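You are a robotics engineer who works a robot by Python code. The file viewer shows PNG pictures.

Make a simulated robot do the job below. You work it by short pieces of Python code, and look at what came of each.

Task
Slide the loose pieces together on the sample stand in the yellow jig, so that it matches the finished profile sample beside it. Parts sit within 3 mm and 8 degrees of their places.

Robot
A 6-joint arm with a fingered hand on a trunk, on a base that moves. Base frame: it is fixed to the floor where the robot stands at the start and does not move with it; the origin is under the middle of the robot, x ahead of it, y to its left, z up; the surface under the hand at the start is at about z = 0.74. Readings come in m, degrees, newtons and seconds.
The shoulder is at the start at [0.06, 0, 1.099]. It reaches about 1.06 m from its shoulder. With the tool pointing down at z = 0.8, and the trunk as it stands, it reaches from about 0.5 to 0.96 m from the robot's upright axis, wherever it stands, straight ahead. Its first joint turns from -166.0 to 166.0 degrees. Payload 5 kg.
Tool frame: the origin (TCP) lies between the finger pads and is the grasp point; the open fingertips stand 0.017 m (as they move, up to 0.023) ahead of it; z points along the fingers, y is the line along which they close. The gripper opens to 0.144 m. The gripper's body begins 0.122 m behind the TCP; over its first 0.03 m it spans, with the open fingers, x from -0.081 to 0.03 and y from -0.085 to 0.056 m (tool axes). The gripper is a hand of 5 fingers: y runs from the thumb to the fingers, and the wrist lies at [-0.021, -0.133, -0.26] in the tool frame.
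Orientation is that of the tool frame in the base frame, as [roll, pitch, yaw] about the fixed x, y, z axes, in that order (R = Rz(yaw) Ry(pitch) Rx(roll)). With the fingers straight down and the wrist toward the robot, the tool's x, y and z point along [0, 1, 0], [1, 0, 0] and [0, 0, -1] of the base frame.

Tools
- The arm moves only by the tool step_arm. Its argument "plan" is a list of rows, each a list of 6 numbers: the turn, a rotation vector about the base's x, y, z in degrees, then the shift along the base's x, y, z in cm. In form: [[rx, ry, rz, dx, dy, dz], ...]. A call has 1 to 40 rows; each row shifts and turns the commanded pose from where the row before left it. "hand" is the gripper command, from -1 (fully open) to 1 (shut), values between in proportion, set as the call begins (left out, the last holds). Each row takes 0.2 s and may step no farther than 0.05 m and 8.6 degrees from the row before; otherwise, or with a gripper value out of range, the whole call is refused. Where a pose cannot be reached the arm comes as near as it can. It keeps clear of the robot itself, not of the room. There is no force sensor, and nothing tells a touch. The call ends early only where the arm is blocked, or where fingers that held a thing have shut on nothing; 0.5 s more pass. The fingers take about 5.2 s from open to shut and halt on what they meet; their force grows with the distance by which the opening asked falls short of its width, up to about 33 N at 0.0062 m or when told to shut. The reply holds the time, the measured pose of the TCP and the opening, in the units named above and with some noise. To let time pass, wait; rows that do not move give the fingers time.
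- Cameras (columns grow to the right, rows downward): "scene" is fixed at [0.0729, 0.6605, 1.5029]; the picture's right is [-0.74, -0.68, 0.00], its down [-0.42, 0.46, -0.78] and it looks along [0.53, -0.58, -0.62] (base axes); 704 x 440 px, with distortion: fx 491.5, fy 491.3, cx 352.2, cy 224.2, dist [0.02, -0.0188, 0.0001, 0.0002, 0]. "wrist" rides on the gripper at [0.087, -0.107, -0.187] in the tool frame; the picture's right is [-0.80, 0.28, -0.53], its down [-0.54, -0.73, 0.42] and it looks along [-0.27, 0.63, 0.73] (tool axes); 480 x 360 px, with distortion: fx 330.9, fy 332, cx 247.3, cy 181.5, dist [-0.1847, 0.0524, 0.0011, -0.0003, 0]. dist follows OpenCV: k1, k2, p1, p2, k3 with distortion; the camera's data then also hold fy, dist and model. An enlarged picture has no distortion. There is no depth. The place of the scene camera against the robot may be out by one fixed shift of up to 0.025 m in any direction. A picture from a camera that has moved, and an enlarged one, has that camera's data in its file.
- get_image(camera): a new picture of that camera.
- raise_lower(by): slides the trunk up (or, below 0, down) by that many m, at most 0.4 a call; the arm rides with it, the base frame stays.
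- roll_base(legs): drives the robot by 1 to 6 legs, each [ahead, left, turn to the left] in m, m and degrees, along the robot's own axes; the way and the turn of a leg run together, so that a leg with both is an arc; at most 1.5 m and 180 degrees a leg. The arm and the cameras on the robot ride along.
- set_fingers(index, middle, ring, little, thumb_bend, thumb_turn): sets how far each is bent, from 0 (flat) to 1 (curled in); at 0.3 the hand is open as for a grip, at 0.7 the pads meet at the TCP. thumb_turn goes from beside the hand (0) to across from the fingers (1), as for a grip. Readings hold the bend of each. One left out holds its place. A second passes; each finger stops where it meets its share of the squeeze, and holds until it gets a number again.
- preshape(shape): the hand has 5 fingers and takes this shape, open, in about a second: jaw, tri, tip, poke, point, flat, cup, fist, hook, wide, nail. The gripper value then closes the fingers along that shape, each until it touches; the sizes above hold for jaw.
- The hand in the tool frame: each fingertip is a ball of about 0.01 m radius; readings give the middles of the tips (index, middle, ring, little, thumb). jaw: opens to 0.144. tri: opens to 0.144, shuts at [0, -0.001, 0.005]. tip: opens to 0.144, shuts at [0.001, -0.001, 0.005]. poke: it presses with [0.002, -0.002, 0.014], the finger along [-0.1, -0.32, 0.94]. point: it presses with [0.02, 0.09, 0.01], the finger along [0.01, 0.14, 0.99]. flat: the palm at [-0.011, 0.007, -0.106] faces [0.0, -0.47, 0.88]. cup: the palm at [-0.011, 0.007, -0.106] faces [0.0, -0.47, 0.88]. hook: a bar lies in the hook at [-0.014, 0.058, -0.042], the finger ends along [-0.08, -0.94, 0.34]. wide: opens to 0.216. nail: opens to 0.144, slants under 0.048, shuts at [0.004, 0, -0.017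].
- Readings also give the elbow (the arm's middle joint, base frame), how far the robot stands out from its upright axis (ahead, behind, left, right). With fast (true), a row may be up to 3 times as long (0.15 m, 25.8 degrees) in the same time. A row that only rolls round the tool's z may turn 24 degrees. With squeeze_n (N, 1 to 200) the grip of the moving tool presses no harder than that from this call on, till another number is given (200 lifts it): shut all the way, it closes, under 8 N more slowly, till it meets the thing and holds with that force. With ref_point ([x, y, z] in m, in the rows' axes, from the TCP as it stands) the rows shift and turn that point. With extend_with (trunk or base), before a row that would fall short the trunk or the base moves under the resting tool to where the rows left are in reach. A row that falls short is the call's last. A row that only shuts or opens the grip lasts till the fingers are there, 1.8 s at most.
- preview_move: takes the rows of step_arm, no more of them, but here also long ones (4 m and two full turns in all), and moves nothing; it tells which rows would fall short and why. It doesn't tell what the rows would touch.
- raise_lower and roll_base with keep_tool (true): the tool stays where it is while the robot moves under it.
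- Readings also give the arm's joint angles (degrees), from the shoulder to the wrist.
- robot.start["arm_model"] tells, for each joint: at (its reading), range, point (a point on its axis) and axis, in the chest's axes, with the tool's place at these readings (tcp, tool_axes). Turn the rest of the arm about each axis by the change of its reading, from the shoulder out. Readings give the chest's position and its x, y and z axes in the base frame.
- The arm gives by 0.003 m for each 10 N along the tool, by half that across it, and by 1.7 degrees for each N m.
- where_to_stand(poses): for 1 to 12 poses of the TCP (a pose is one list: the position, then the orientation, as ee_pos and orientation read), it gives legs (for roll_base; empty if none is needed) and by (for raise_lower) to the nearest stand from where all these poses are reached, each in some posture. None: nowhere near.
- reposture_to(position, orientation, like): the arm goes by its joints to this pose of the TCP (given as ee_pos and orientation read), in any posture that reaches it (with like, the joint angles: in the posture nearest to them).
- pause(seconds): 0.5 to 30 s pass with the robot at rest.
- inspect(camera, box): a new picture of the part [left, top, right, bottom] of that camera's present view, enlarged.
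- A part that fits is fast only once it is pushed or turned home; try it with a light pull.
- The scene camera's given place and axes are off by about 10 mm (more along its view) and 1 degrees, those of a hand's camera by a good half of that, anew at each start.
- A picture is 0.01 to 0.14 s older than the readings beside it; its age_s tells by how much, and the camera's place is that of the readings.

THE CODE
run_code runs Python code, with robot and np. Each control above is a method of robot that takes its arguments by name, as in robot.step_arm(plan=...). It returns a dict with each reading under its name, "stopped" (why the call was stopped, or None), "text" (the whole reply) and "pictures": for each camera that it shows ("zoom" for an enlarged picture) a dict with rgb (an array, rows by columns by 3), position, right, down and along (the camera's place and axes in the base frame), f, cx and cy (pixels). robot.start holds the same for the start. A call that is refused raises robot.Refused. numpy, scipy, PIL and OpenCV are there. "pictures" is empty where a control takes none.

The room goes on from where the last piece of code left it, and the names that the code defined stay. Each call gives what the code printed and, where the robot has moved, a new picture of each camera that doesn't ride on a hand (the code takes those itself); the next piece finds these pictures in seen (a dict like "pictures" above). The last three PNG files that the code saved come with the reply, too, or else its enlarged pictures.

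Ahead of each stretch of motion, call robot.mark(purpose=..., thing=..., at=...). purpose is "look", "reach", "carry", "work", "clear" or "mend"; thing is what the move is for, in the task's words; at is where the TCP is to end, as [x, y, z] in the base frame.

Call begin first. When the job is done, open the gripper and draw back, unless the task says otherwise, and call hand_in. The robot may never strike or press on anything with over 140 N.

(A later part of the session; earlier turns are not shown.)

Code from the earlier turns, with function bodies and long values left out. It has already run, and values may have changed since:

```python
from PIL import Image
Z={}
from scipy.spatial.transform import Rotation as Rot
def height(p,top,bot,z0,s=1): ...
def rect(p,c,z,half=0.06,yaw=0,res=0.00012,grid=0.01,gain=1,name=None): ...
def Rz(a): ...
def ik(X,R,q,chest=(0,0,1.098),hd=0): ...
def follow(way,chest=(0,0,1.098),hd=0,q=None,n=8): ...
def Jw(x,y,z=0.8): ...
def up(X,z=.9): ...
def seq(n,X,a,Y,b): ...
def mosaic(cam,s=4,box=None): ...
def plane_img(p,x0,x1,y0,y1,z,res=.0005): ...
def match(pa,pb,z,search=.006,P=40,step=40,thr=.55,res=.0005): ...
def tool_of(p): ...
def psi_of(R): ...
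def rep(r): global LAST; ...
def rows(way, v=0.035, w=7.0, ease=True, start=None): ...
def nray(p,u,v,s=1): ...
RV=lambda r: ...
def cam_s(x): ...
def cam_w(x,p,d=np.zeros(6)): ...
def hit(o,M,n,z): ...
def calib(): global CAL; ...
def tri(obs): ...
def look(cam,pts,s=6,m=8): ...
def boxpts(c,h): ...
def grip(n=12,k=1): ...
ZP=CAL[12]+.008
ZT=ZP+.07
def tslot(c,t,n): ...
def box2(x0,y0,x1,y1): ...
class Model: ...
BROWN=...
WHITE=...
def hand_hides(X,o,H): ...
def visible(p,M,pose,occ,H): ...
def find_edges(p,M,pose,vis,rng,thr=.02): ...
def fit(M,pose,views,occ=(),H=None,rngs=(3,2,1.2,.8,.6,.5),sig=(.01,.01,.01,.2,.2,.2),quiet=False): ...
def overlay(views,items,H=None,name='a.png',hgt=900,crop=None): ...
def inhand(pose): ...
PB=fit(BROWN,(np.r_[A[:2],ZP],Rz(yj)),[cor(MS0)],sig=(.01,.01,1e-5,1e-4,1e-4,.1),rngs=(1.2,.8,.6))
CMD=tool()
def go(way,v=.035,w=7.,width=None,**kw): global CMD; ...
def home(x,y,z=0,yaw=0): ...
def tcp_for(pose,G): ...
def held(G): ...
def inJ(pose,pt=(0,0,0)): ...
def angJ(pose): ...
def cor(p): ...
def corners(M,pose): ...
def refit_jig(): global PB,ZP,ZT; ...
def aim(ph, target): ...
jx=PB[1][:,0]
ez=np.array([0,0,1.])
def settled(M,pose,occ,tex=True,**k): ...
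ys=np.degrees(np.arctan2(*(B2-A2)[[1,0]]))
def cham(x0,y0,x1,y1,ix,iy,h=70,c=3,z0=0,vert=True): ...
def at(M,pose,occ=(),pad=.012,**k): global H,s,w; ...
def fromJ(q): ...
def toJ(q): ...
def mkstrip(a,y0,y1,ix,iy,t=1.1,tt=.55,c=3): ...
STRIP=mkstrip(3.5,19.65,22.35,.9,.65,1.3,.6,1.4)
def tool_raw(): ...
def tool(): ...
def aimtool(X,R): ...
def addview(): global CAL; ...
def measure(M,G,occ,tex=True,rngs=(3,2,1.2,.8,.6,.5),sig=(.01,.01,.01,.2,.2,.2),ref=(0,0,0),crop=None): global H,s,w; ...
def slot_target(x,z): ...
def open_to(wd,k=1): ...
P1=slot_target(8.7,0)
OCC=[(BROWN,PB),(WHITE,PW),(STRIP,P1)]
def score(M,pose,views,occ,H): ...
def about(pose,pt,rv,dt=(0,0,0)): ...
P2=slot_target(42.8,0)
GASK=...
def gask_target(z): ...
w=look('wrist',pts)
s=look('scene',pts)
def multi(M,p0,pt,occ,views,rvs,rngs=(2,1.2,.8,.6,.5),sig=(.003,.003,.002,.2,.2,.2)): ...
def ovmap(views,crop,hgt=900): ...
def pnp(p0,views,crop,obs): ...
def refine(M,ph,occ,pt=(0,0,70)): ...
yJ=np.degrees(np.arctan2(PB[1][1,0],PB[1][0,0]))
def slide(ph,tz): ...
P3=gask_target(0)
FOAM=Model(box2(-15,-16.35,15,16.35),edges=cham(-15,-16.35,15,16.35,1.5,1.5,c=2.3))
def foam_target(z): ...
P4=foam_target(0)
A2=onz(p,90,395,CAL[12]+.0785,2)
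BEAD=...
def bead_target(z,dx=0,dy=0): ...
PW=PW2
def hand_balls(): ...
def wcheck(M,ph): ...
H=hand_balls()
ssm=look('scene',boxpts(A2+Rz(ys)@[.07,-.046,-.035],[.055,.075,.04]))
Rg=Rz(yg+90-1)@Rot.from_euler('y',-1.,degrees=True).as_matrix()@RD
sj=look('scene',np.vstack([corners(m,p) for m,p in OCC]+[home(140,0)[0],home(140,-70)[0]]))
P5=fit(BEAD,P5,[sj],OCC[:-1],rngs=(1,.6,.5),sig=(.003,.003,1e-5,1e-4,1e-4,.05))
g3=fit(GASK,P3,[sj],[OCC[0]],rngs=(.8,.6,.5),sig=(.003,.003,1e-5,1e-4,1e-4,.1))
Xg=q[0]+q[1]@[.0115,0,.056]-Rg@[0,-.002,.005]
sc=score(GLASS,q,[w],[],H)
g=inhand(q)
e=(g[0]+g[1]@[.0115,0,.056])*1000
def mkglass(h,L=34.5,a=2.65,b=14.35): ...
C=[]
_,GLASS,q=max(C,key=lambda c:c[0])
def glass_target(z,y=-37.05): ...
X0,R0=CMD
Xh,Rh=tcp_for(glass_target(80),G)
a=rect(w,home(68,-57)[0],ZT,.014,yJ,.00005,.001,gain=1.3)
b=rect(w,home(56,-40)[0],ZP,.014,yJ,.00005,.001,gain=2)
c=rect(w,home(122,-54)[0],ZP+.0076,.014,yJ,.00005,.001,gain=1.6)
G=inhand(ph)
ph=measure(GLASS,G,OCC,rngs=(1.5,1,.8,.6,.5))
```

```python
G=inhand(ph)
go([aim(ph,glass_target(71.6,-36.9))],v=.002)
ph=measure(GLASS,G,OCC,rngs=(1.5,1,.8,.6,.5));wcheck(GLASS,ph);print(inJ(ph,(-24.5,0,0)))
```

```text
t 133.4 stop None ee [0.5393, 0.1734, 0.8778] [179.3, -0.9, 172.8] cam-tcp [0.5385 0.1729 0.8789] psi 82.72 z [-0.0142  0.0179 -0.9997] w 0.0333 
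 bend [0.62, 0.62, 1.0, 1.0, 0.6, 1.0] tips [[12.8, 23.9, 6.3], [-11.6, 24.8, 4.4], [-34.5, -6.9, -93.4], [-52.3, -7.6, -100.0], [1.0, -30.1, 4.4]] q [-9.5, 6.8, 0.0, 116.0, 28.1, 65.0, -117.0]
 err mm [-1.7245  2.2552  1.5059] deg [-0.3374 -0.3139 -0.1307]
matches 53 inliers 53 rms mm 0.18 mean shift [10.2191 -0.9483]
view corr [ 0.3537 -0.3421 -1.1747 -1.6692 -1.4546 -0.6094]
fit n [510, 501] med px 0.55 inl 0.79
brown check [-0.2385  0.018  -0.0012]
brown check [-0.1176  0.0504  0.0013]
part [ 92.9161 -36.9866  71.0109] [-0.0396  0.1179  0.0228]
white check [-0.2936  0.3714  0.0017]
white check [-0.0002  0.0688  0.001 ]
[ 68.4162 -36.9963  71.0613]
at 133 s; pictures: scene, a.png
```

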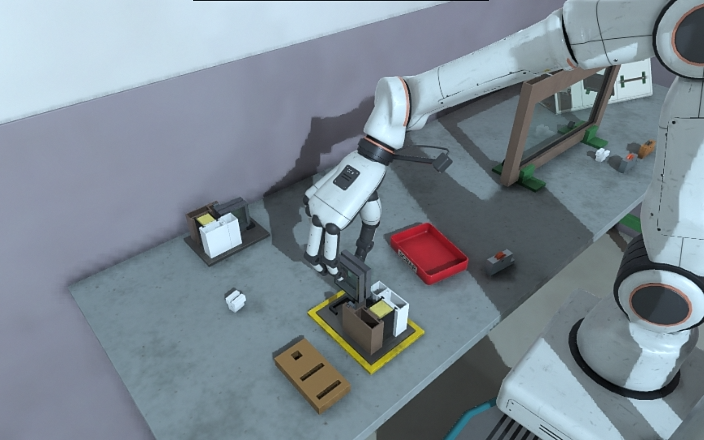

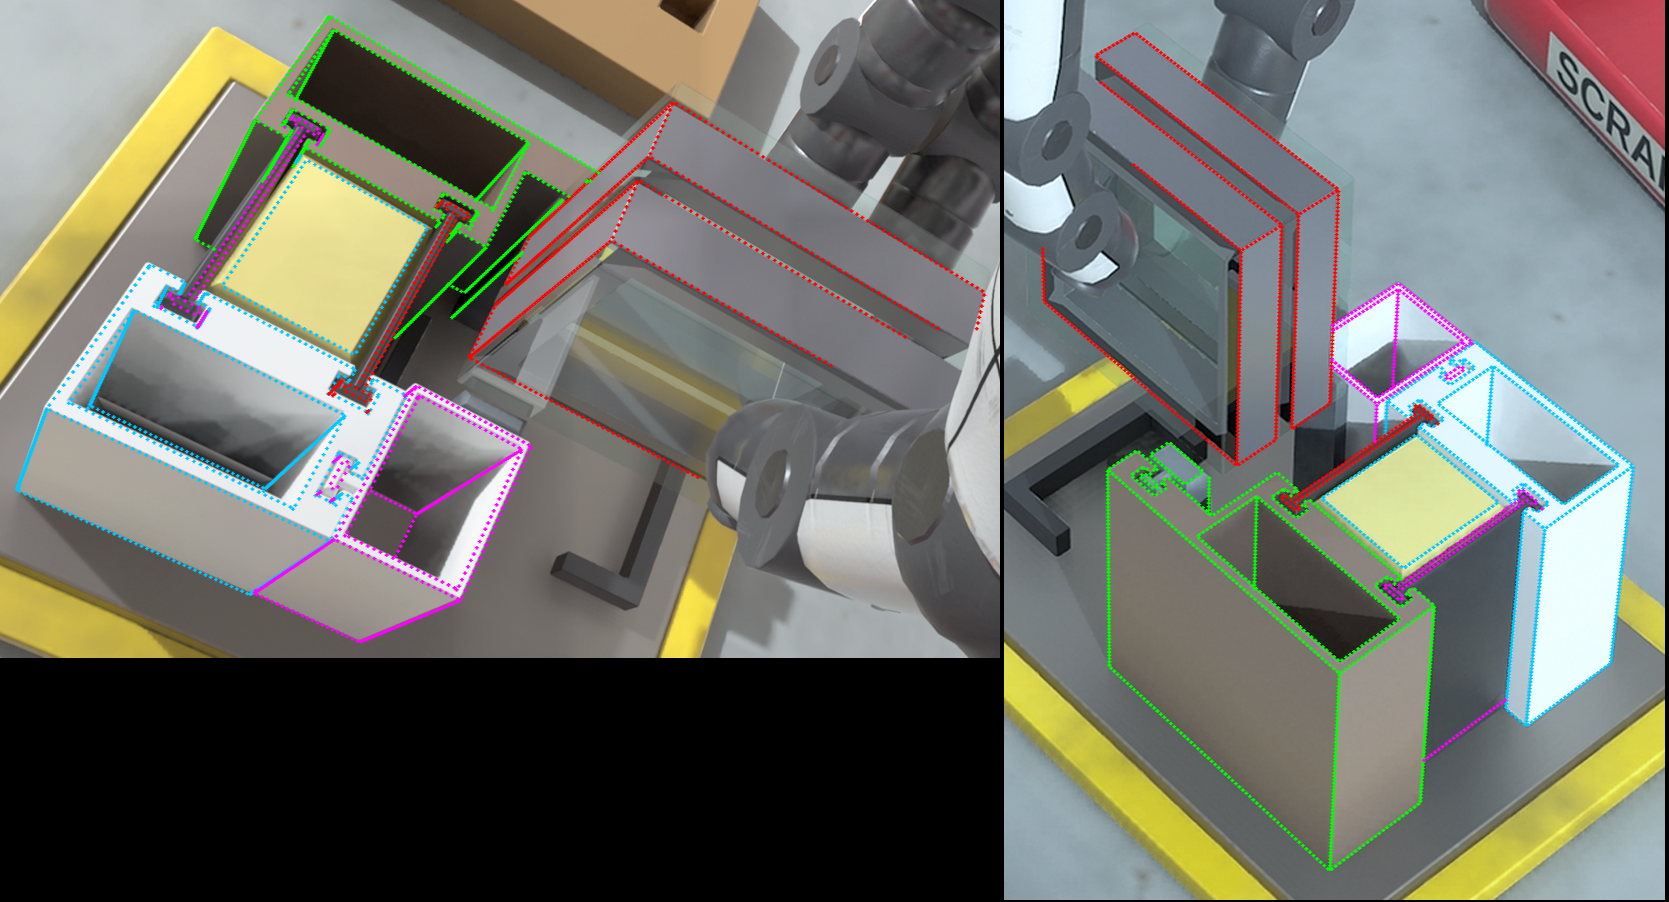

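```python
G=inhand(ph)
robot.mark(purpose='work',thing='glass unit',at=list(aim(ph,glass_target(0))[0]))
go([aim(ph,glass_target(61,-37.0))],v=.003)
ph=measure(GLASS,G,OCC,rngs=(2,1.5,1,.8,.6,.5));wcheck(GLASS,ph)
if inJ(ph)[2]<62.5 and np.abs(angJ(ph)).max()<1.5:
    G=inhand(ph);go([aim(ph,glass_target(54,-37.1)),aim(ph,glass_target(11,-37.15))],v=.007)
    ph=measure(GLASS,G,OCC,rngs=(2,1.5,1,.8,.6,.5));wcheck(GLASS,ph);print(inJ(ph,(-24.5,0,0)),inJ(ph,(27,0,0)))
```

```text
t 134.8 stop None ee [0.5393, 0.1736, 0.8691] [179.3, -0.9, 172.8] cam-tcp [0.5394 0.1715 0.8689] psi 82.74 z [-0.0144  0.0166 -0.9998] w 0.0333 
 bend [0.62, 0.62, 1.0, 1.0, 0.6, 1.0] tips [[12.8, 23.9, 6.3], [-11.6, 24.8, 4.4], [-34.5, -6.9, -93.4], [-52.3, -7.6, -100.0], [0.5, -30.1, 4.6]] q [-9.5, 7.4, 0.0, 116.6, 29.0, 64.0, -117.7]
 err mm [-0.9402  0.9057  1.5462] deg [-0.4374 -0.1815 -0.0938]
matches 54 inliers 54 rms mm 0.18 mean shift [11.3616 -3.5403]
view corr [-0.8311  0.5422  0.0801 -0.5663 -0.4199 -0.8098]
fit n [507, 495] med px 0.49 inl 0.83
brown check [-0.1808  0.0433 -0.0009]
brown check [-0.1227  0.0532  0.0012]
part [ 92.7036 -37.6032  62.2012] [-0.0192  0.1978  0.351 ]
white check [-0.1295  0.0669 -0.0396]
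white check [0.0501 0.0382 0.0006]
t 137.3 stop None ee [0.5396, 0.1745, 0.817] [179.3, -0.8, 172.8] cam-tcp [0.5392 0.1742 0.8168] psi 82.60 z [-0.0142  0.0186 -0.9997] w 0.0333 
 bend [0.62, 0.62, 1.0, 1.0, 0.6, 1.0] tips [[12.8, 23.9, 6.3], [-11.6, 24.8, 4.4], [-34.5, -6.9, -93.4], [-52.3, -7.6, -100.0], [0.5, -30.1, 4.6]] q [-9.6, 12.0, 0.0, 119.2, 35.0, 58.2, -122.7]
 err mm [-1.329   3.3042  0.605 ] deg [-0.3263  0.0114  0.1242]
matches 56 inliers 55 rms mm 0.21 mean shift [ 9.8915 -1.8096]
view corr [-0.9353 -1.4614  0.5675 -1.5952 -0.2483  1.4324]
fit n [436, 317] med px 0.52 inl 0.80
brown check [-0.2088  0.0518 -0.0002]
brown check [-0.0535  0.0151  0.0005]
part [ 92.3861 -36.1359  10.7049] [0.5427 0.0191 0.6796]
white check [-0.1184  0.2084  0.0014]
white check [0.1367 0.0161 0.0004]
[ 67.8878 -36.4265  10.7117] [119.3842 -35.8156  10.6974]
at 137 s; pictures: scene, a.png
```

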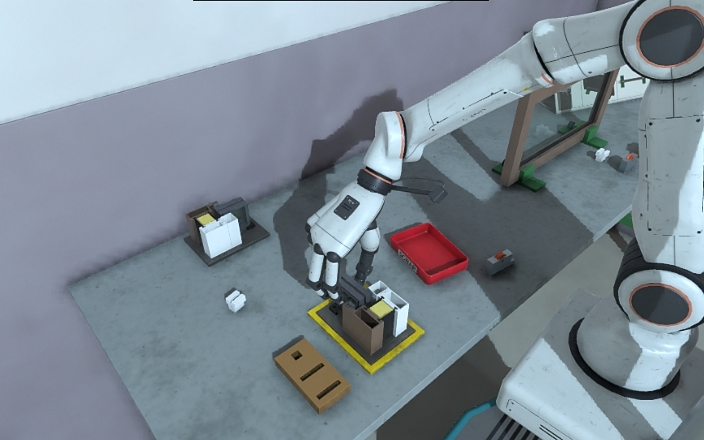

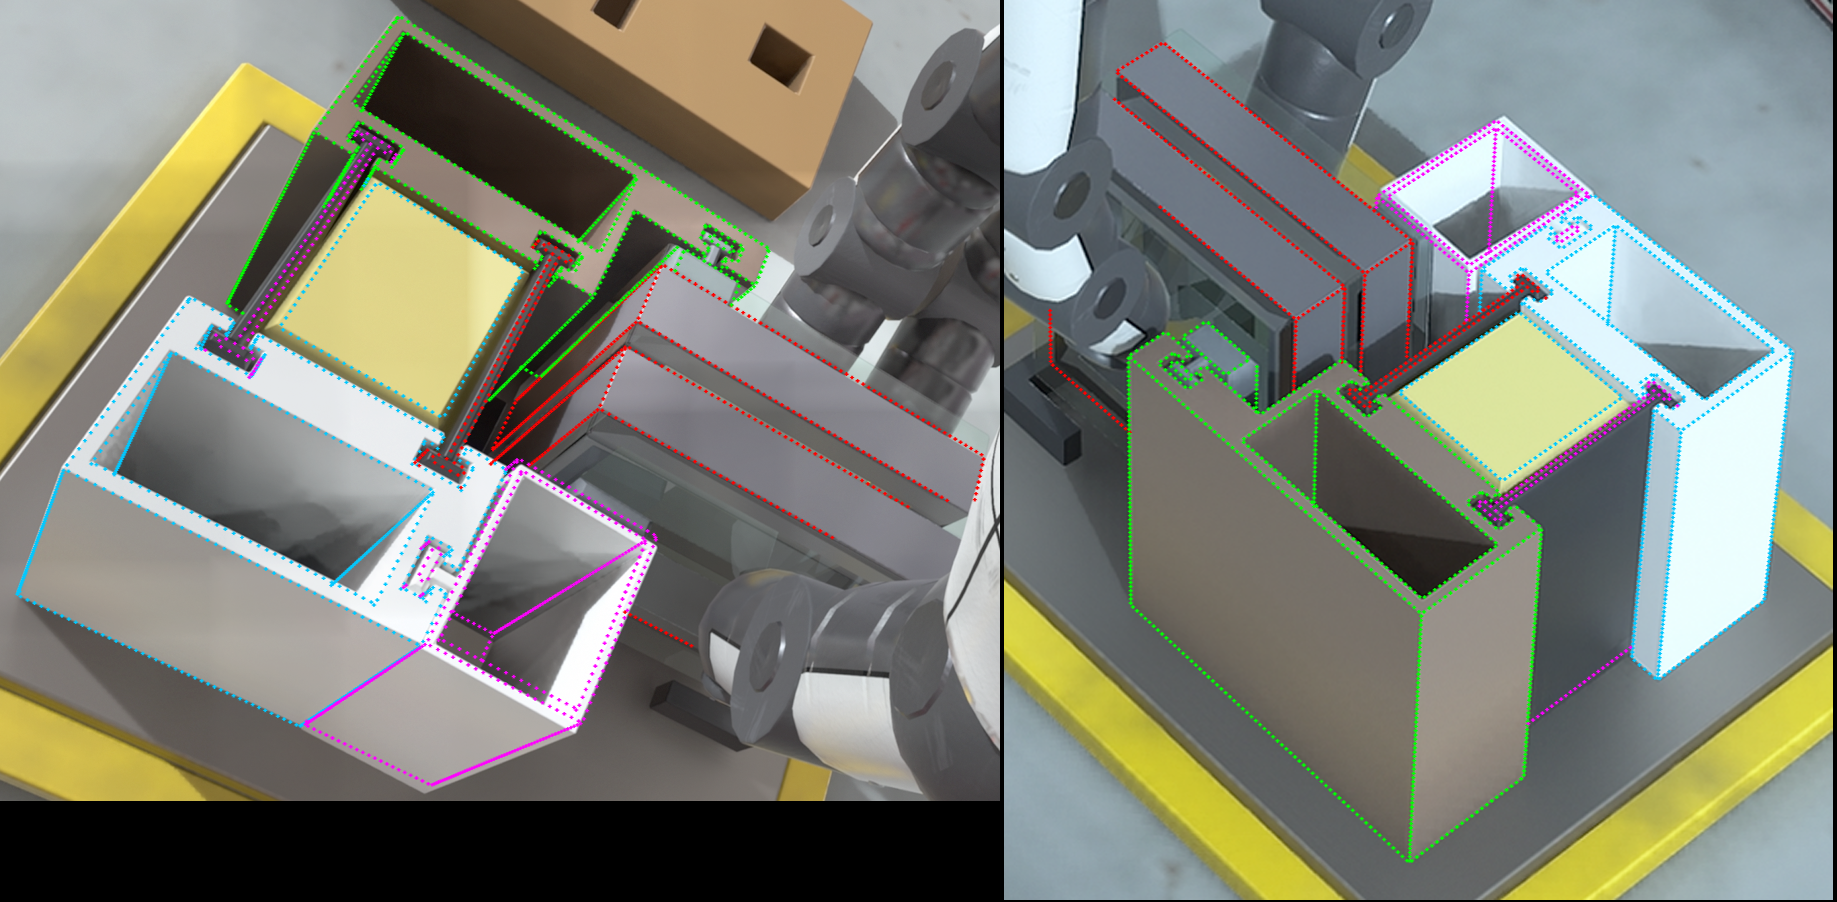

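```python
G=inhand(ph);go([aim(ph,glass_target(9.6,-37.1))],v=.002)
ph=measure(GLASS,G,OCC,rngs=(1.5,1,.8,.6,.5));wcheck(GLASS,ph);print(inJ(ph,(-24.5,0,0)),inJ(ph,(27,0,0)))
```

```text
t 137.7 stop None ee [0.5397, 0.1722, 0.8162] [179.7, -0.5, 171.7] cam-tcp [0.5398 0.1728 0.8163] psi 81.72 z [-0.0089  0.0111 -0.9999] w 0.0333 
 bend [0.62, 0.62, 1.0, 1.0, 0.6, 1.0] tips [[12.8, 23.9, 6.3], [-11.6, 24.8, 4.4], [-34.5, -6.9, -93.4], [-52.3, -7.6, -100.0], [0.5, -30.1, 4.6]] q [-9.8, 11.6, 0.0, 119.7, 35.4, 56.8, -121.6]
 err mm [-1.4284  2.4579  1.1804] deg [-0.2268 -0.3165 -0.0827]
matches 55 inliers 54 rms mm 0.19 mean shift [10.6526 -2.8463]
view corr [-0.9175 -0.8471  0.1971 -1.8559  0.0224 -0.8052]
fit n [433, 325] med px 0.53 inl 0.81
brown check [-0.2238  0.0343 -0.0009]
brown check [-0.0512  0.0118  0.0005]
part [ 93.2514 -37.9479   9.7314] [-0.5114 -0.1867 -0.3261]
white check [-0.1179  0.2126  0.0017]
white check [0.1388 0.0163 0.0004]
[ 68.752  -37.8088   9.651 ] [120.2509 -38.1012   9.8201]
at 138 s; pictures: scene, a.png
```

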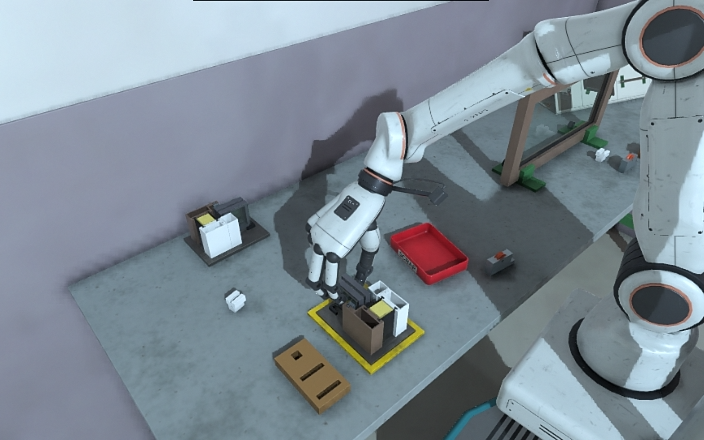

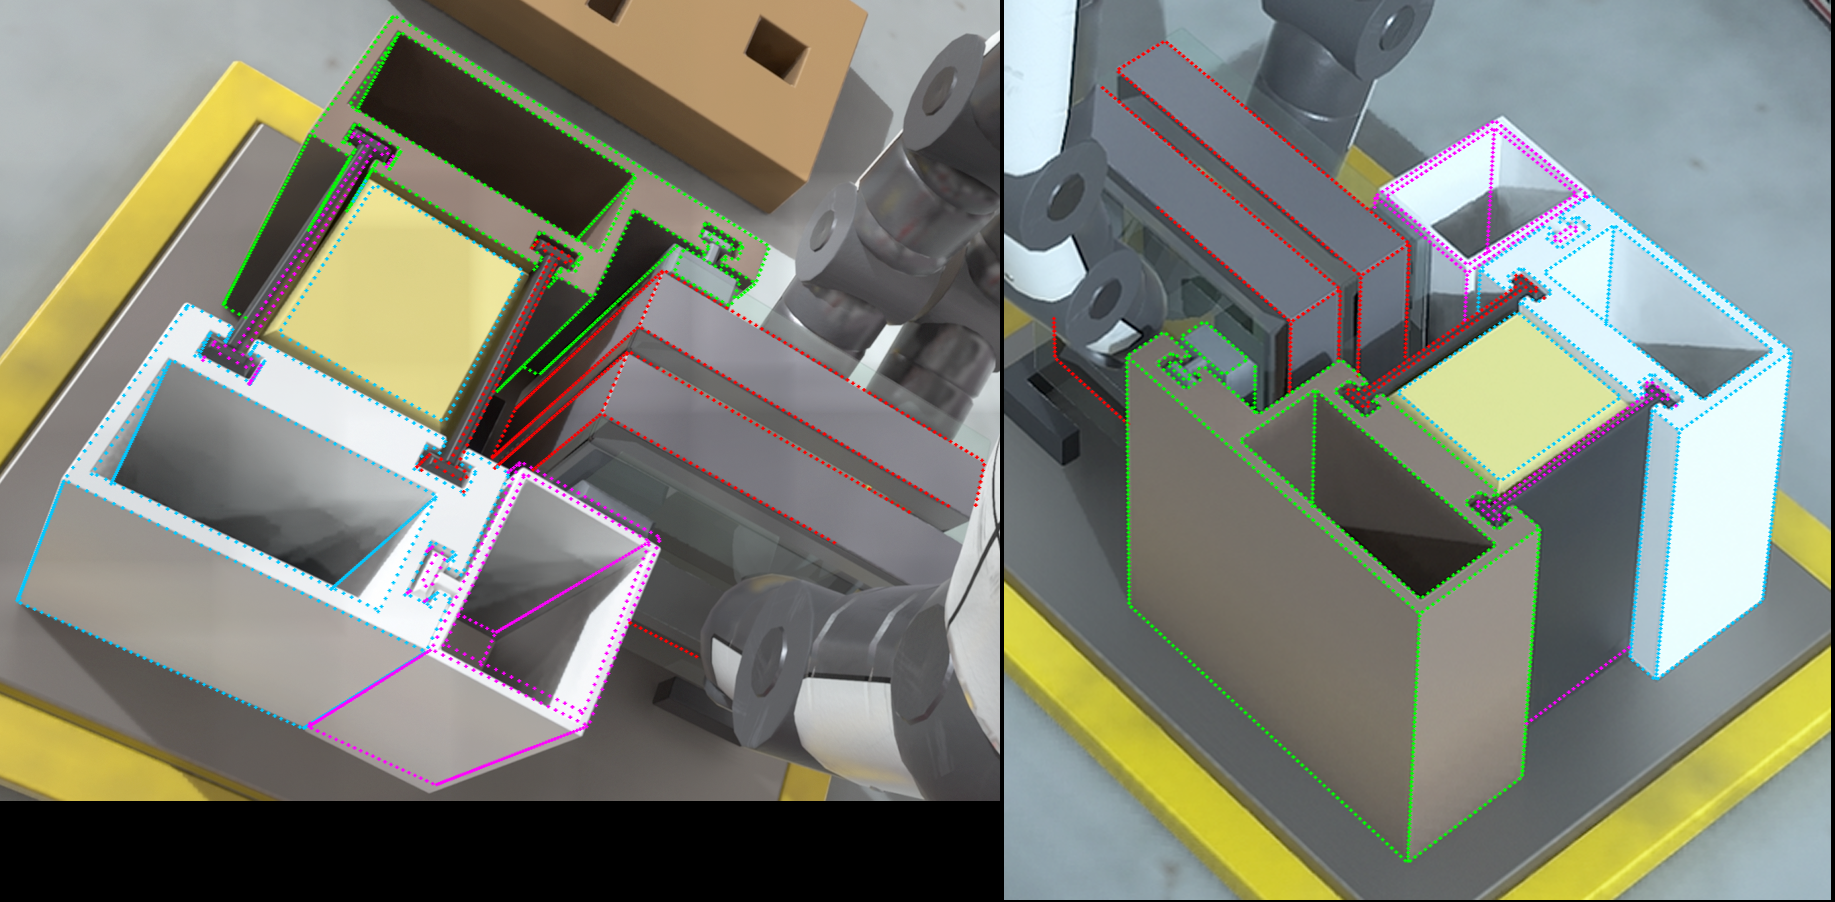

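```python
G=inhand(ph)
tg=glass_target(9.0,-37.35);tg=(tg[0],PB[1]@RV(np.radians(angJ(ph)*.5)))
go([aim(ph,tg)],v=.002)
ph=measure(GLASS,G,OCC,rngs=(1.5,1,.8,.6,.5));print(inJ(ph,(-24.5,0,0)),inJ(ph,(27,0,0)))
```

```text
t 138.4 stop None ee [0.5402, 0.1723, 0.8143] [179.7, -0.5, 171.8] cam-tcp [0.5385 0.1725 0.8151] psi 81.59 z [-0.0096  0.0097 -0.9999] w 0.0333 
 bend [0.62, 0.62, 1.0, 1.0, 0.6, 1.0] tips [[12.8, 23.9, 6.3], [-12.5, 25.8, 4.4], [-34.5, -6.9, -93.4], [-52.3, -7.6, -100.0], [-1.0, -30.4, 4.2]] q [-9.7, 11.7, 0.0, 119.7, 35.5, 56.8, -121.8]
 err mm [-2.6333  1.8035  0.7152] deg [-0.5701 -0.3381 -0.3752]
matches 53 inliers 52 rms mm 0.25 mean shift [ 9.0182 -3.2675]
view corr [ 0.9373 -1.1093  0.4483  0.0966 -1.6304  1.211 ]
fit n [437, 316] med px 0.53 inl 0.79
brown check [-0.2653  0.0482 -0.0002]
brown check [-0.05    0.0098  0.0005]
part [ 94.4246 -37.8947   8.8416] [ 0.0833 -0.2786  0.5412]
[ 69.9259 -38.126    8.7223] [121.423  -37.6397   8.973 ]
at 138 s; pictures: scene, a.png
```

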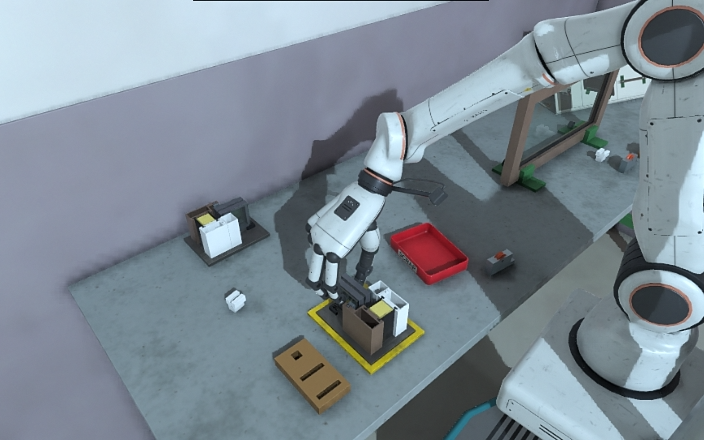

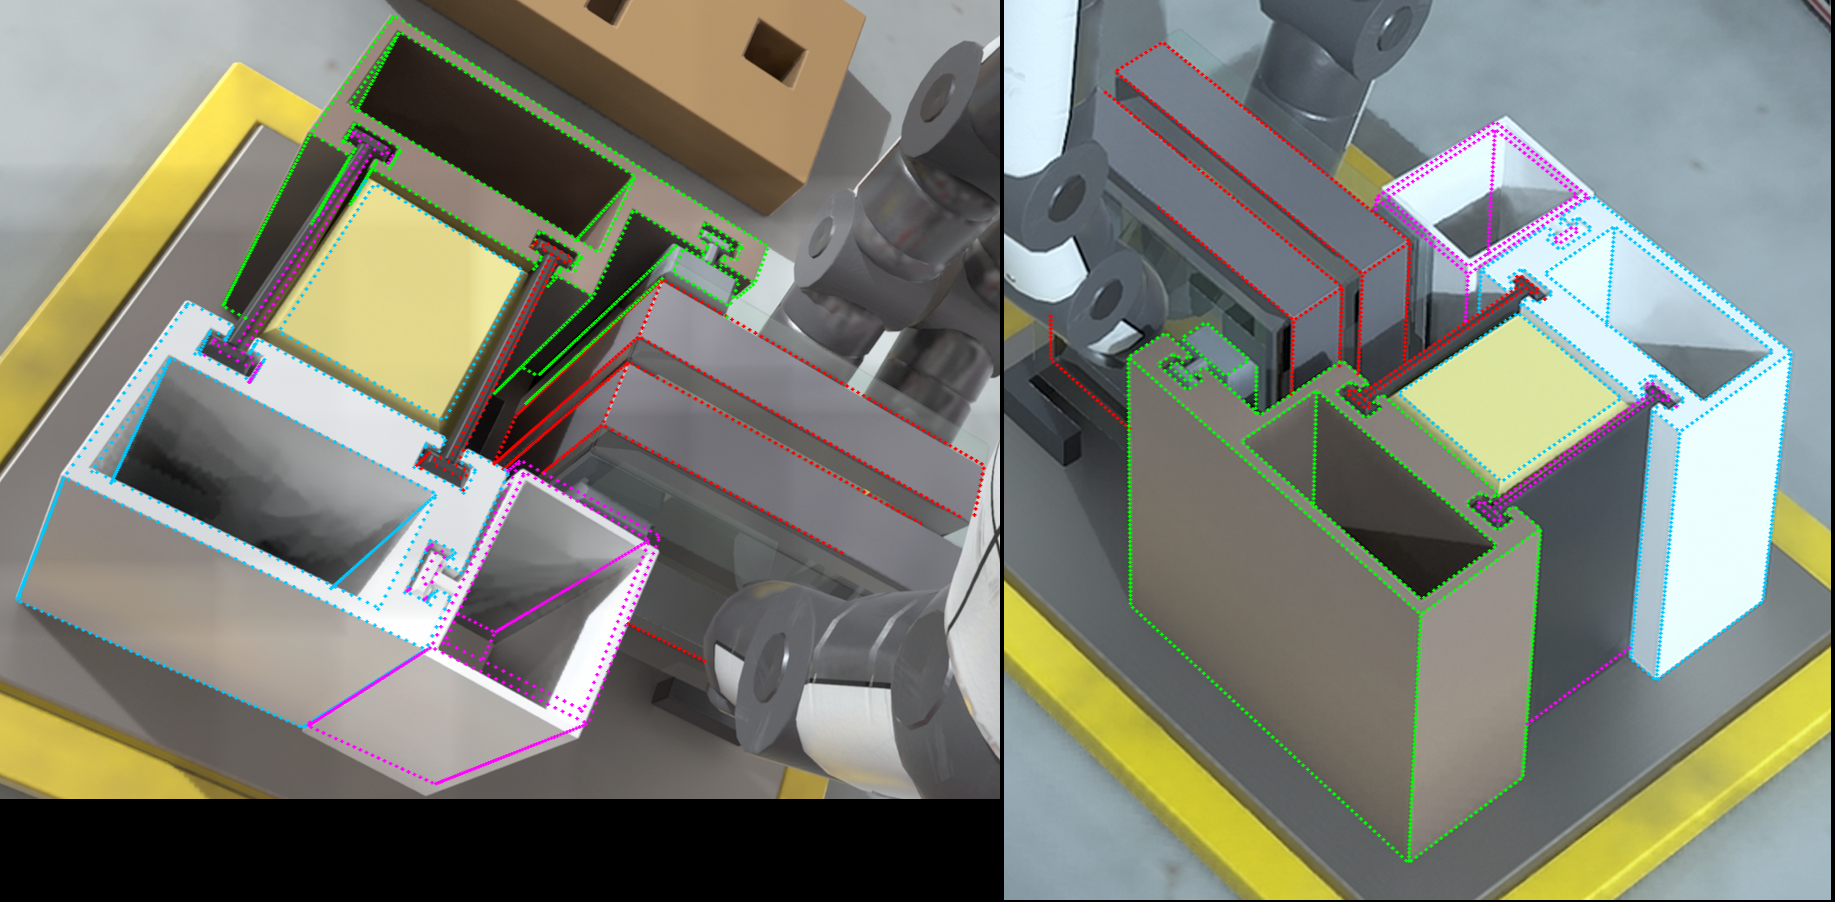

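```python
G=inhand(ph)
go([aim(ph,(glass_target(8.6,-37.3)[0],ph[1]))],v=.002)
ph=measure(GLASS,G,OCC,rngs=(1.5,1,.8,.6,.5));e=inJ(ph,(27,0,0));print(inJ(ph,(-24.5,0,0)),e)
if abs(e[1]+37.2)<.65 and abs(e[0]-120.1)<.75:
    G=inhand(ph);X0,R0=CMD;go([(X0-ez*(inJ(ph)[2]/1000-.004),None)],v=.0025)
    ph=measure(GLASS,G,OCC,rngs=(2,1.5,1,.8,.6,.5));print(inJ(ph,(-24.5,0,0)),inJ(ph,(27,0,0)))
```

```text
t 138.9 stop None ee [0.5388, 0.174, 0.8145] [179.7, -0.4, 171.8] cam-tcp [0.5385 0.1723 0.8151] psi 81.82 z [-0.0088  0.0093 -0.9999] w 0.0333 
 bend [0.62, 0.62, 1.0, 1.0, 0.6, 1.0] tips [[12.8, 23.9, 6.3], [-12.5, 25.8, 4.4], [-34.5, -6.9, -93.4], [-52.3, -7.6, -100.0], [-1.0, -30.4, 4.2]] q [-9.9, 11.7, 0.0, 119.9, 35.7, 56.5, -121.7]
 err mm [-1.3985  0.8995  1.0096] deg [-0.5893 -0.3886 -0.1474]
matches 55 inliers 55 rms mm 0.20 mean shift [ 9.4883 -3.9089]
view corr [-0.4291  0.4482 -0.0884 -0.4053 -0.4307 -1.9362]
fit n [438, 322] med px 0.56 inl 0.84
brown check [-0.1951  0.1071  0.0005]
brown check [-0.047   0.0048  0.0004]
part [ 92.7583 -37.4335   8.3222] [-0.5489 -0.1231  0.5741]
[ 68.2596 -37.6792   8.2708] [119.7569 -37.1627   8.3789]
t 140.1 stop None ee [0.5397, 0.1743, 0.8105] [179.6, -0.4, 171.7] cam-tcp [0.5378 0.1736 0.8123] psi 81.72 z [-0.0066  0.0098 -0.9999] w 0.0333 
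 bend [0.62, 0.62, 1.0, 1.0, 0.6, 1.0] tips [[12.8, 23.9, 6.3], [-12.5, 25.8, 4.4], [-34.5, -6.9, -93.4], [-52.3, -7.6, -100.0], [0.0, -30.0, 4.6]] q [-9.9, 12.1, 0.0, 120.1, 36.3, 56.1, -122.2]
 err mm [-2.1183  2.2052  2.4941] deg [-0.5638 -0.5139 -0.2501]
matches 53 inliers 53 rms mm 0.19 mean shift [10.1847 -1.0277]
view corr [-0.1216 -0.8214 -1.7945 -0.2302  1.0766 -1.0155]
fit n [415, 311] med px 0.55 inl 0.74
brown check [-0.3783  0.0113  0.0006]
brown check [-0.0424  0.0023  0.0003]
part [ 92.1235 -37.3993   3.9441] [-0.4764 -0.081   0.4519]
[ 67.6243 -37.5927   3.9102] [119.1227 -37.1862   3.9814]
at 140 s; pictures: scene, a.png
```

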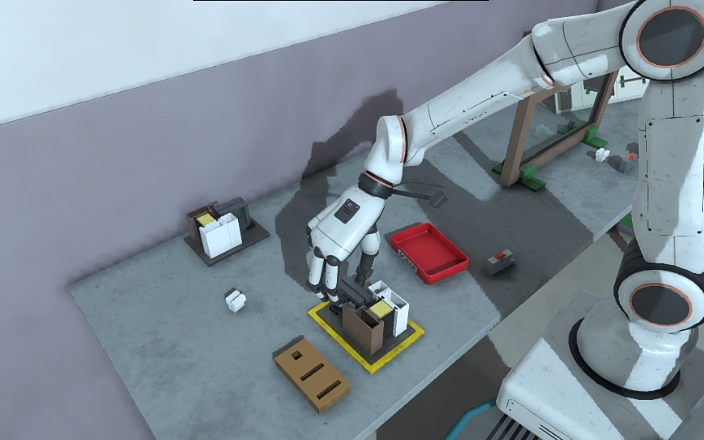

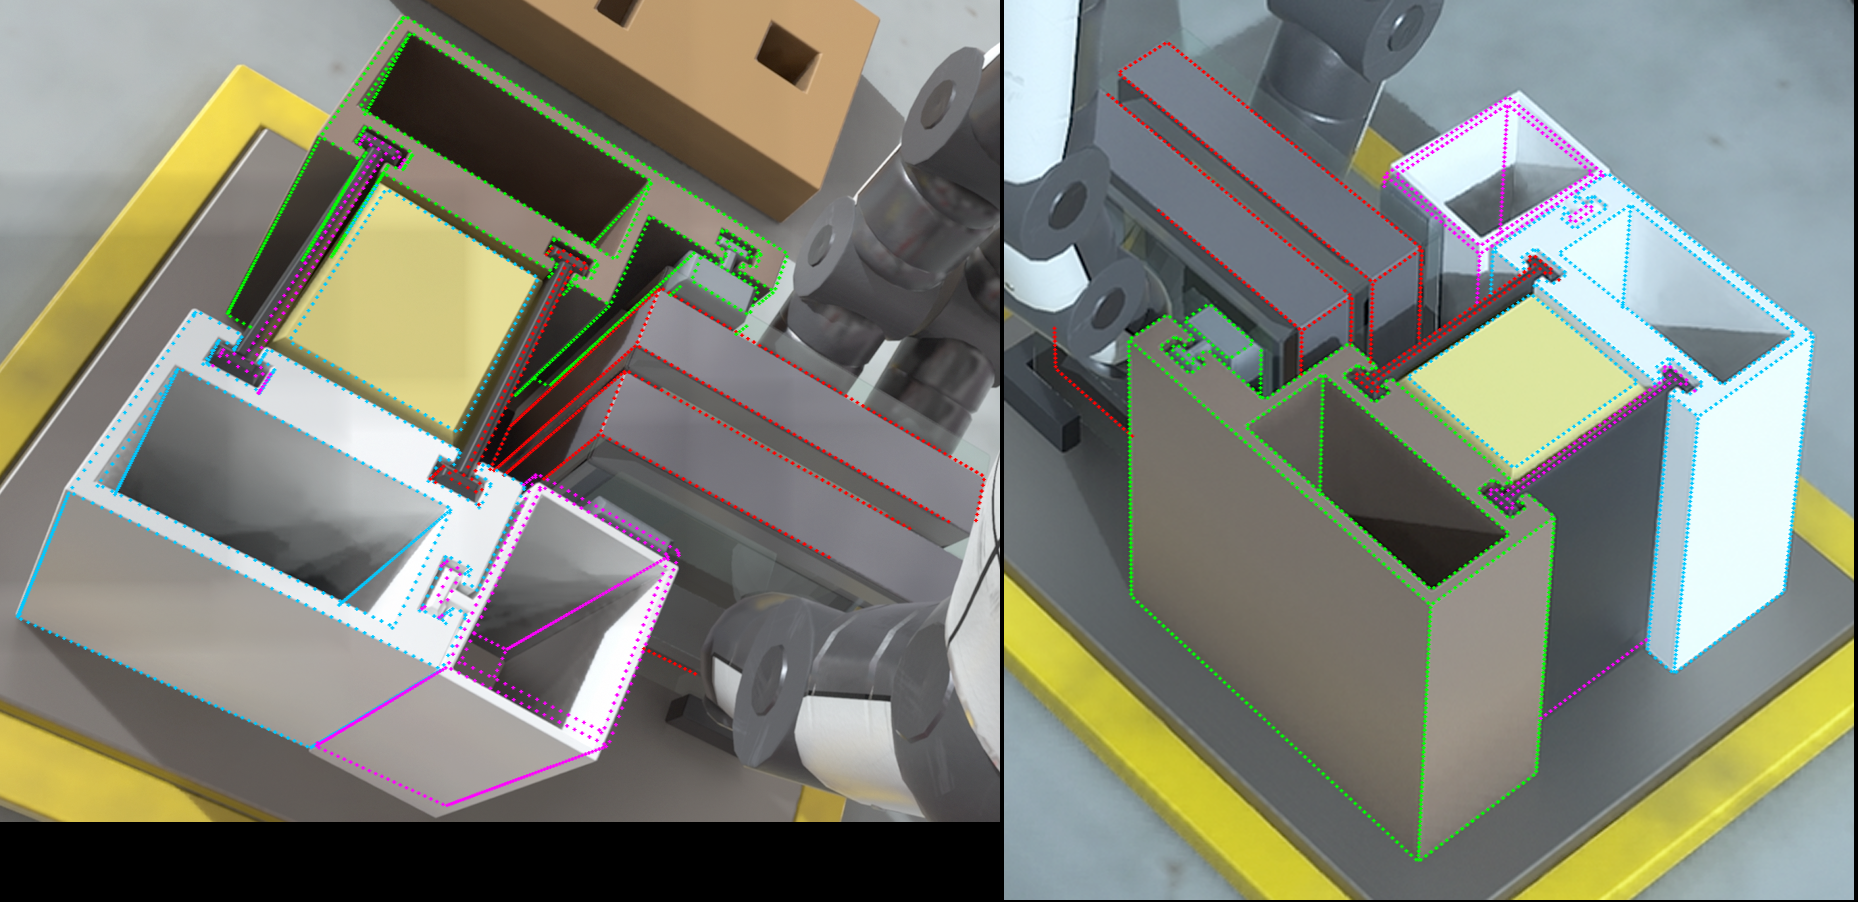

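```python
G=inhand(ph);X0,R0=CMD;go([(X0-ez*.0042+jx*.0004,None)],v=.0025)
ph=measure(GLASS,G,OCC,rngs=(2,1.5,1,.8,.6,.5))
if inJ(ph)[2]<1.2:
    X0,R0=CMD;robot.mark(purpose='clear',thing='glass unit',at=list(X0+ez*.1+jx*.02))
    open_to(.054)
    go([(X0+ez*.03+jx*.004,None)],v=.012)
    P6=settled(GLASS,glass_target(0),OCC,rngs=(2,1.5,1,.8,.6,.5))
```

```text
t 141.1 stop None ee [0.5391, 0.1737, 0.8067] [179.6, -0.4, 171.7] cam-tcp [0.5382 0.1732 0.8084] psi 81.75 z [-0.0084  0.0093 -0.9999] w 0.0333 
 bend [0.62, 0.62, 1.0, 1.0, 0.6, 1.0] tips [[12.8, 23.9, 6.3], [-11.9, 25.4, 5.2], [-34.5, -6.9, -93.4], [-52.3, -7.6, -100.0], [0.0, -30.0, 4.6]] q [-9.9, 12.5, 0.0, 120.1, 36.7, 55.7, -122.5]
 err mm [-2.1064  1.8253  2.7729] deg [-0.5903 -0.4127 -0.2138]
matches 53 inliers 53 rms mm 0.20 mean shift [ 9.0965 -2.8571]
view corr [ 0.5028  0.1627 -1.0067  0.1407 -0.4315 -1.4093]
fit n [411, 306] med px 0.55 inl 0.77
brown check [-0.2607  0.0996  0.0014]
brown check [-0.087   0.0269  0.0011]
part [ 92.8563 -36.449    0.7728] [-0.2656  0.0701  0.1519]
t 142.8 stop None ee [0.5388, 0.1745, 0.8063] [179.6, -0.5, 171.7] cam-tcp [0.539  0.1739 0.807 ] psi 81.70 z [-0.0096  0.0083 -0.9999] w 0.0536 
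 bend [0.55, 0.55, 0.96, 0.97, 0.55, 1.0] tips [[12.6, 36.8, 6.1], [-11.6, 37.3, 5.2], [-35.4, -9.9, -79.7], [-50.8, -11.6, -89.4], [-1.3, -38.3, 3.5]] q [-9.9, 12.6, 0.0, 120.1, 36.7, 55.7, -122.6]
t 144.3 stop None ee [0.5434, 0.1739, 0.8366] [179.7, -0.5, 171.8] cam-tcp [0.5433 0.1735 0.8369] psi 81.72 z [-0.0065  0.0087 -0.9999] w 0.0536 
 bend [0.55, 0.55, 0.95, 0.96, 0.55, 1.0] tips [[12.6, 36.8, 6.1], [-11.6, 37.3, 5.2], [-34.8, -10.2, -79.7], [-52.2, -11.3, -88.1], [-1.3, -38.3, 3.5]] q [-9.8, 10.1, 0.0, 118.2, 32.8, 59.1, -119.3]
 err mm [-0.9652  2.5891  1.3054] deg [-0.6247 -0.5208 -0.2521]
matches 52 inliers 52 rms mm 0.22 mean shift [12.1524 -3.3059]
view corr [-1.4528 -0.454  -0.2341  0.5274  1.0811 -0.4313]
fit n [470, 332] med px 0.53 inl 0.76
brown check [-0.2326 -0.0153 -0.0033]
brown check [-0.0384  0.0015  0.0006]
part [ 92.6935 -36.371    0.7625] [0.0233 0.0968 0.2477]
at 144 s; pictures: scene, a.png
```

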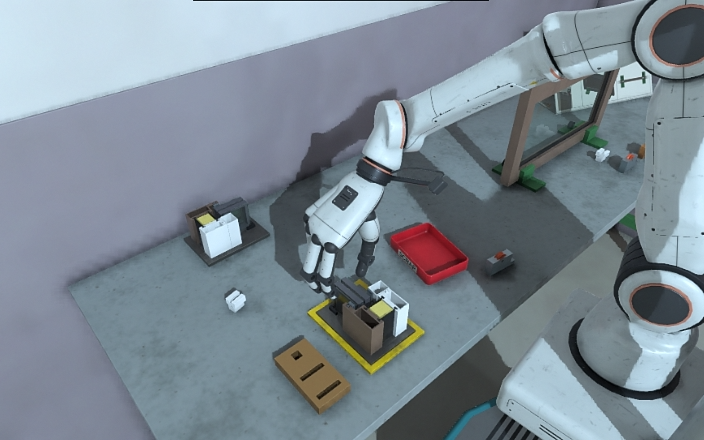

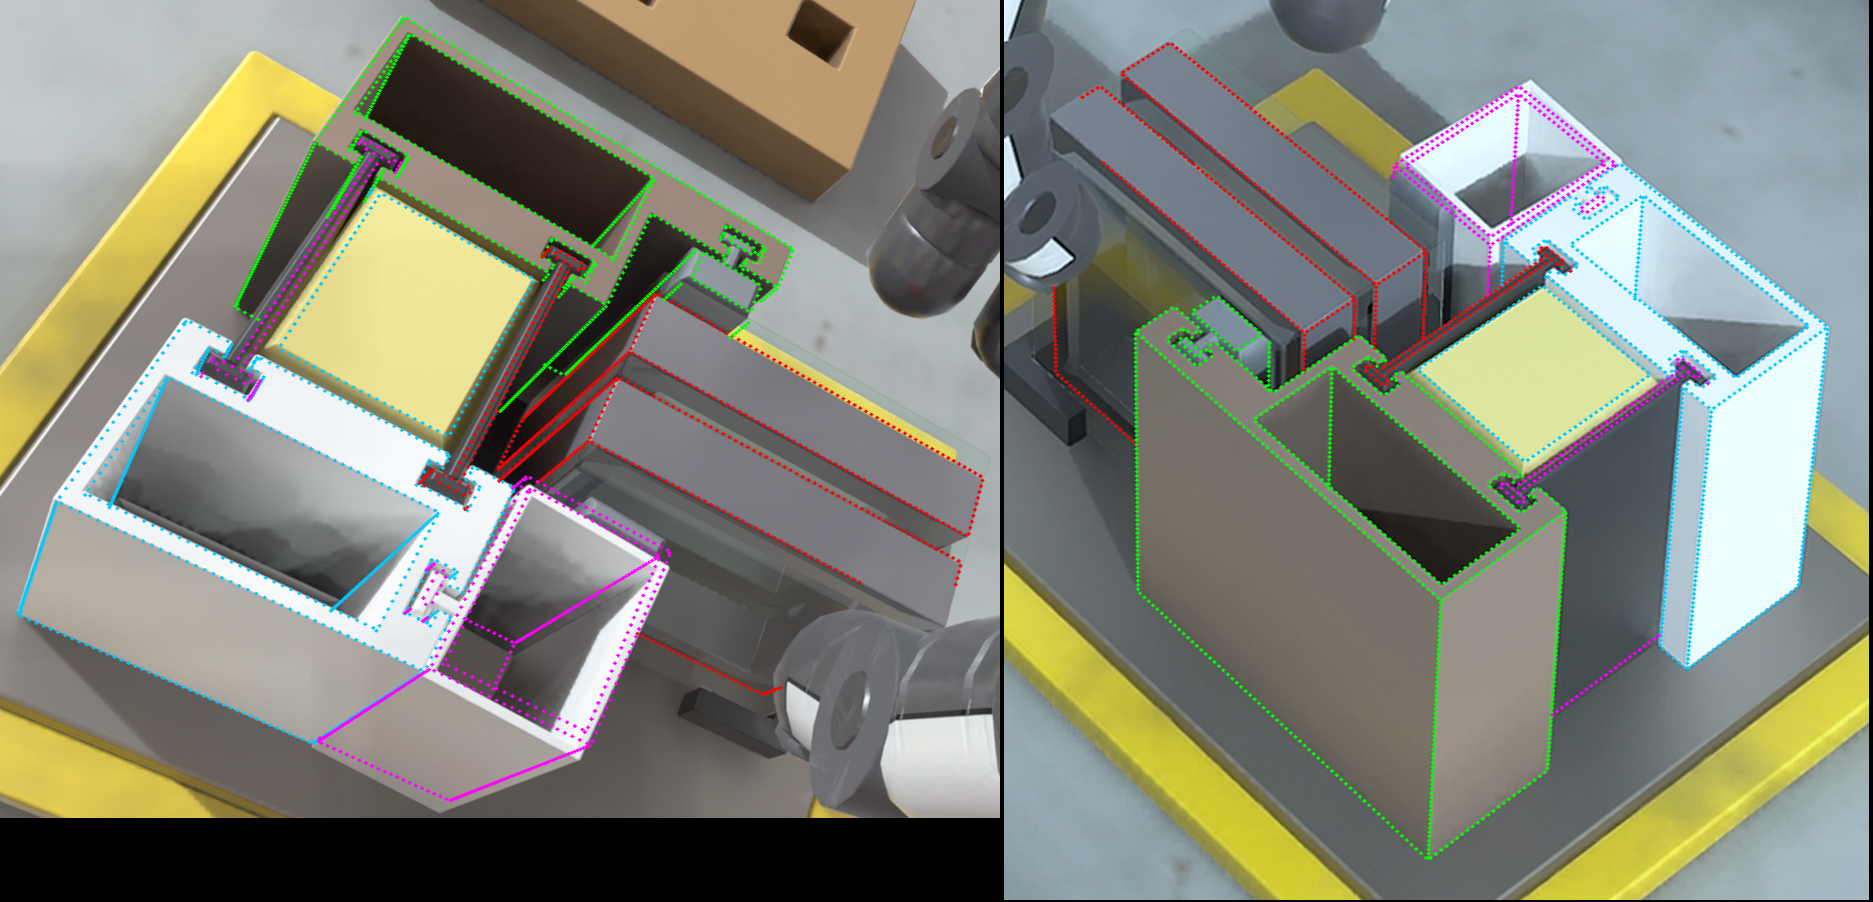

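```python
ALL={'brown':(BROWN,PB),'white':(WHITE,PW),'strip1':(STRIP,P1),'strip2':(STRIP,P2),'gasket':(GASK,P3),'foam':(FOAM,P4),'bead':(BEAD,about(P5,(-17,-5,0),(0,0,-2.2),(0,-.3,0))),'glass':(GLASS,P6)}
for k in ['white','bead','strip1','strip2','gasket','foam','glass']:
    M,p=ALL[k];big=k in('white','bead','glass')
    q=fit(M,p,[w,s],[v for n,v in ALL.items() if n!=k],H,rngs=(1.2,.8,.6,.5) if big else (.8,.6,.5),sig=(.003,.003,.003)+((.02,.02) if big else (1e-5,1e-5))+(.1,),quiet=True);ALL[k]=(M,q);print('%-7s'%k,np.round(inJ(q,(0,0,35))-[0,0,35],1),np.round(angJ(q),1))
PBs=fit(BROWN,(A2-[0,0,.07]+Rz(ys)@[0,.0003,0],Rz(ys)),[ssm],rngs=(1,.6),sig=(.003,.003,1e-5,1e-5,1e-5,.02),quiet=True)
NOM={'white':(0,-63.3),'strip1':(8.7,-46),'strip2':(42.8,-46),'gasket':(68.7,-4.9),'foam':(25.8,-46),'bead':(64.9,-76.7),'glass':(92.5,-37.2)}
SA={k:(ALL[k][0],(PBs[0]+PBs[1]@np.array([*v,.5*(k=='glass')])/1000,PBs[1])) for k,v in NOM.items()};SA['brown']=(BROWN,PBs)
for k in NOM:
    q=fit(*SA[k],[ssm],[v for n,v in SA.items() if n!=k],rngs=(1,.6),sig=(.003,.003,1e-5,1e-5,1e-5,.02),quiet=True);print('sample %-7s'%k,np.round(PBs[1].T@(q[0]-PBs[0])*1000,1))
overlay([w,s],list(ALL.values()),H);overlay([ssm],list(SA.values()),name='b.png')
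```

```text
white   [ -0.5 -62.8   0.2] [-0.   0.1 -0.6]
bead    [ 64.7 -77.9   0.3] [-0.1 -0.1 -3. ]
strip1  [  8.9 -45.6   0.5] [ 0.   0.  -0.6]
strip2  [ 42.9 -45.8   0.1] [ 0.   0.  -0.1]
gasket  [68.7 -5.   0.1] [-0.  -0.   0.1]
foam    [ 25.3 -45.7   0.3] [ 0.   0.  -1.5]
glass   [ 92.8 -36.4   0.8] [0.  0.1 0.2]
sample white   [ -0.4 -62.5   0. ]
sample strip1  [  8.6 -46.6   0. ]
sample strip2  [ 42.7 -45.8   0. ]
sample gasket  [68.9 -4.7 -0. ]
sample foam    [ 25.7 -45.4   0. ]
sample bead    [ 64.7 -76.4  -0. ]
sample glass   [ 92.5 -37.    0.5]
at 144 s; pictures: a.png, b.png
```

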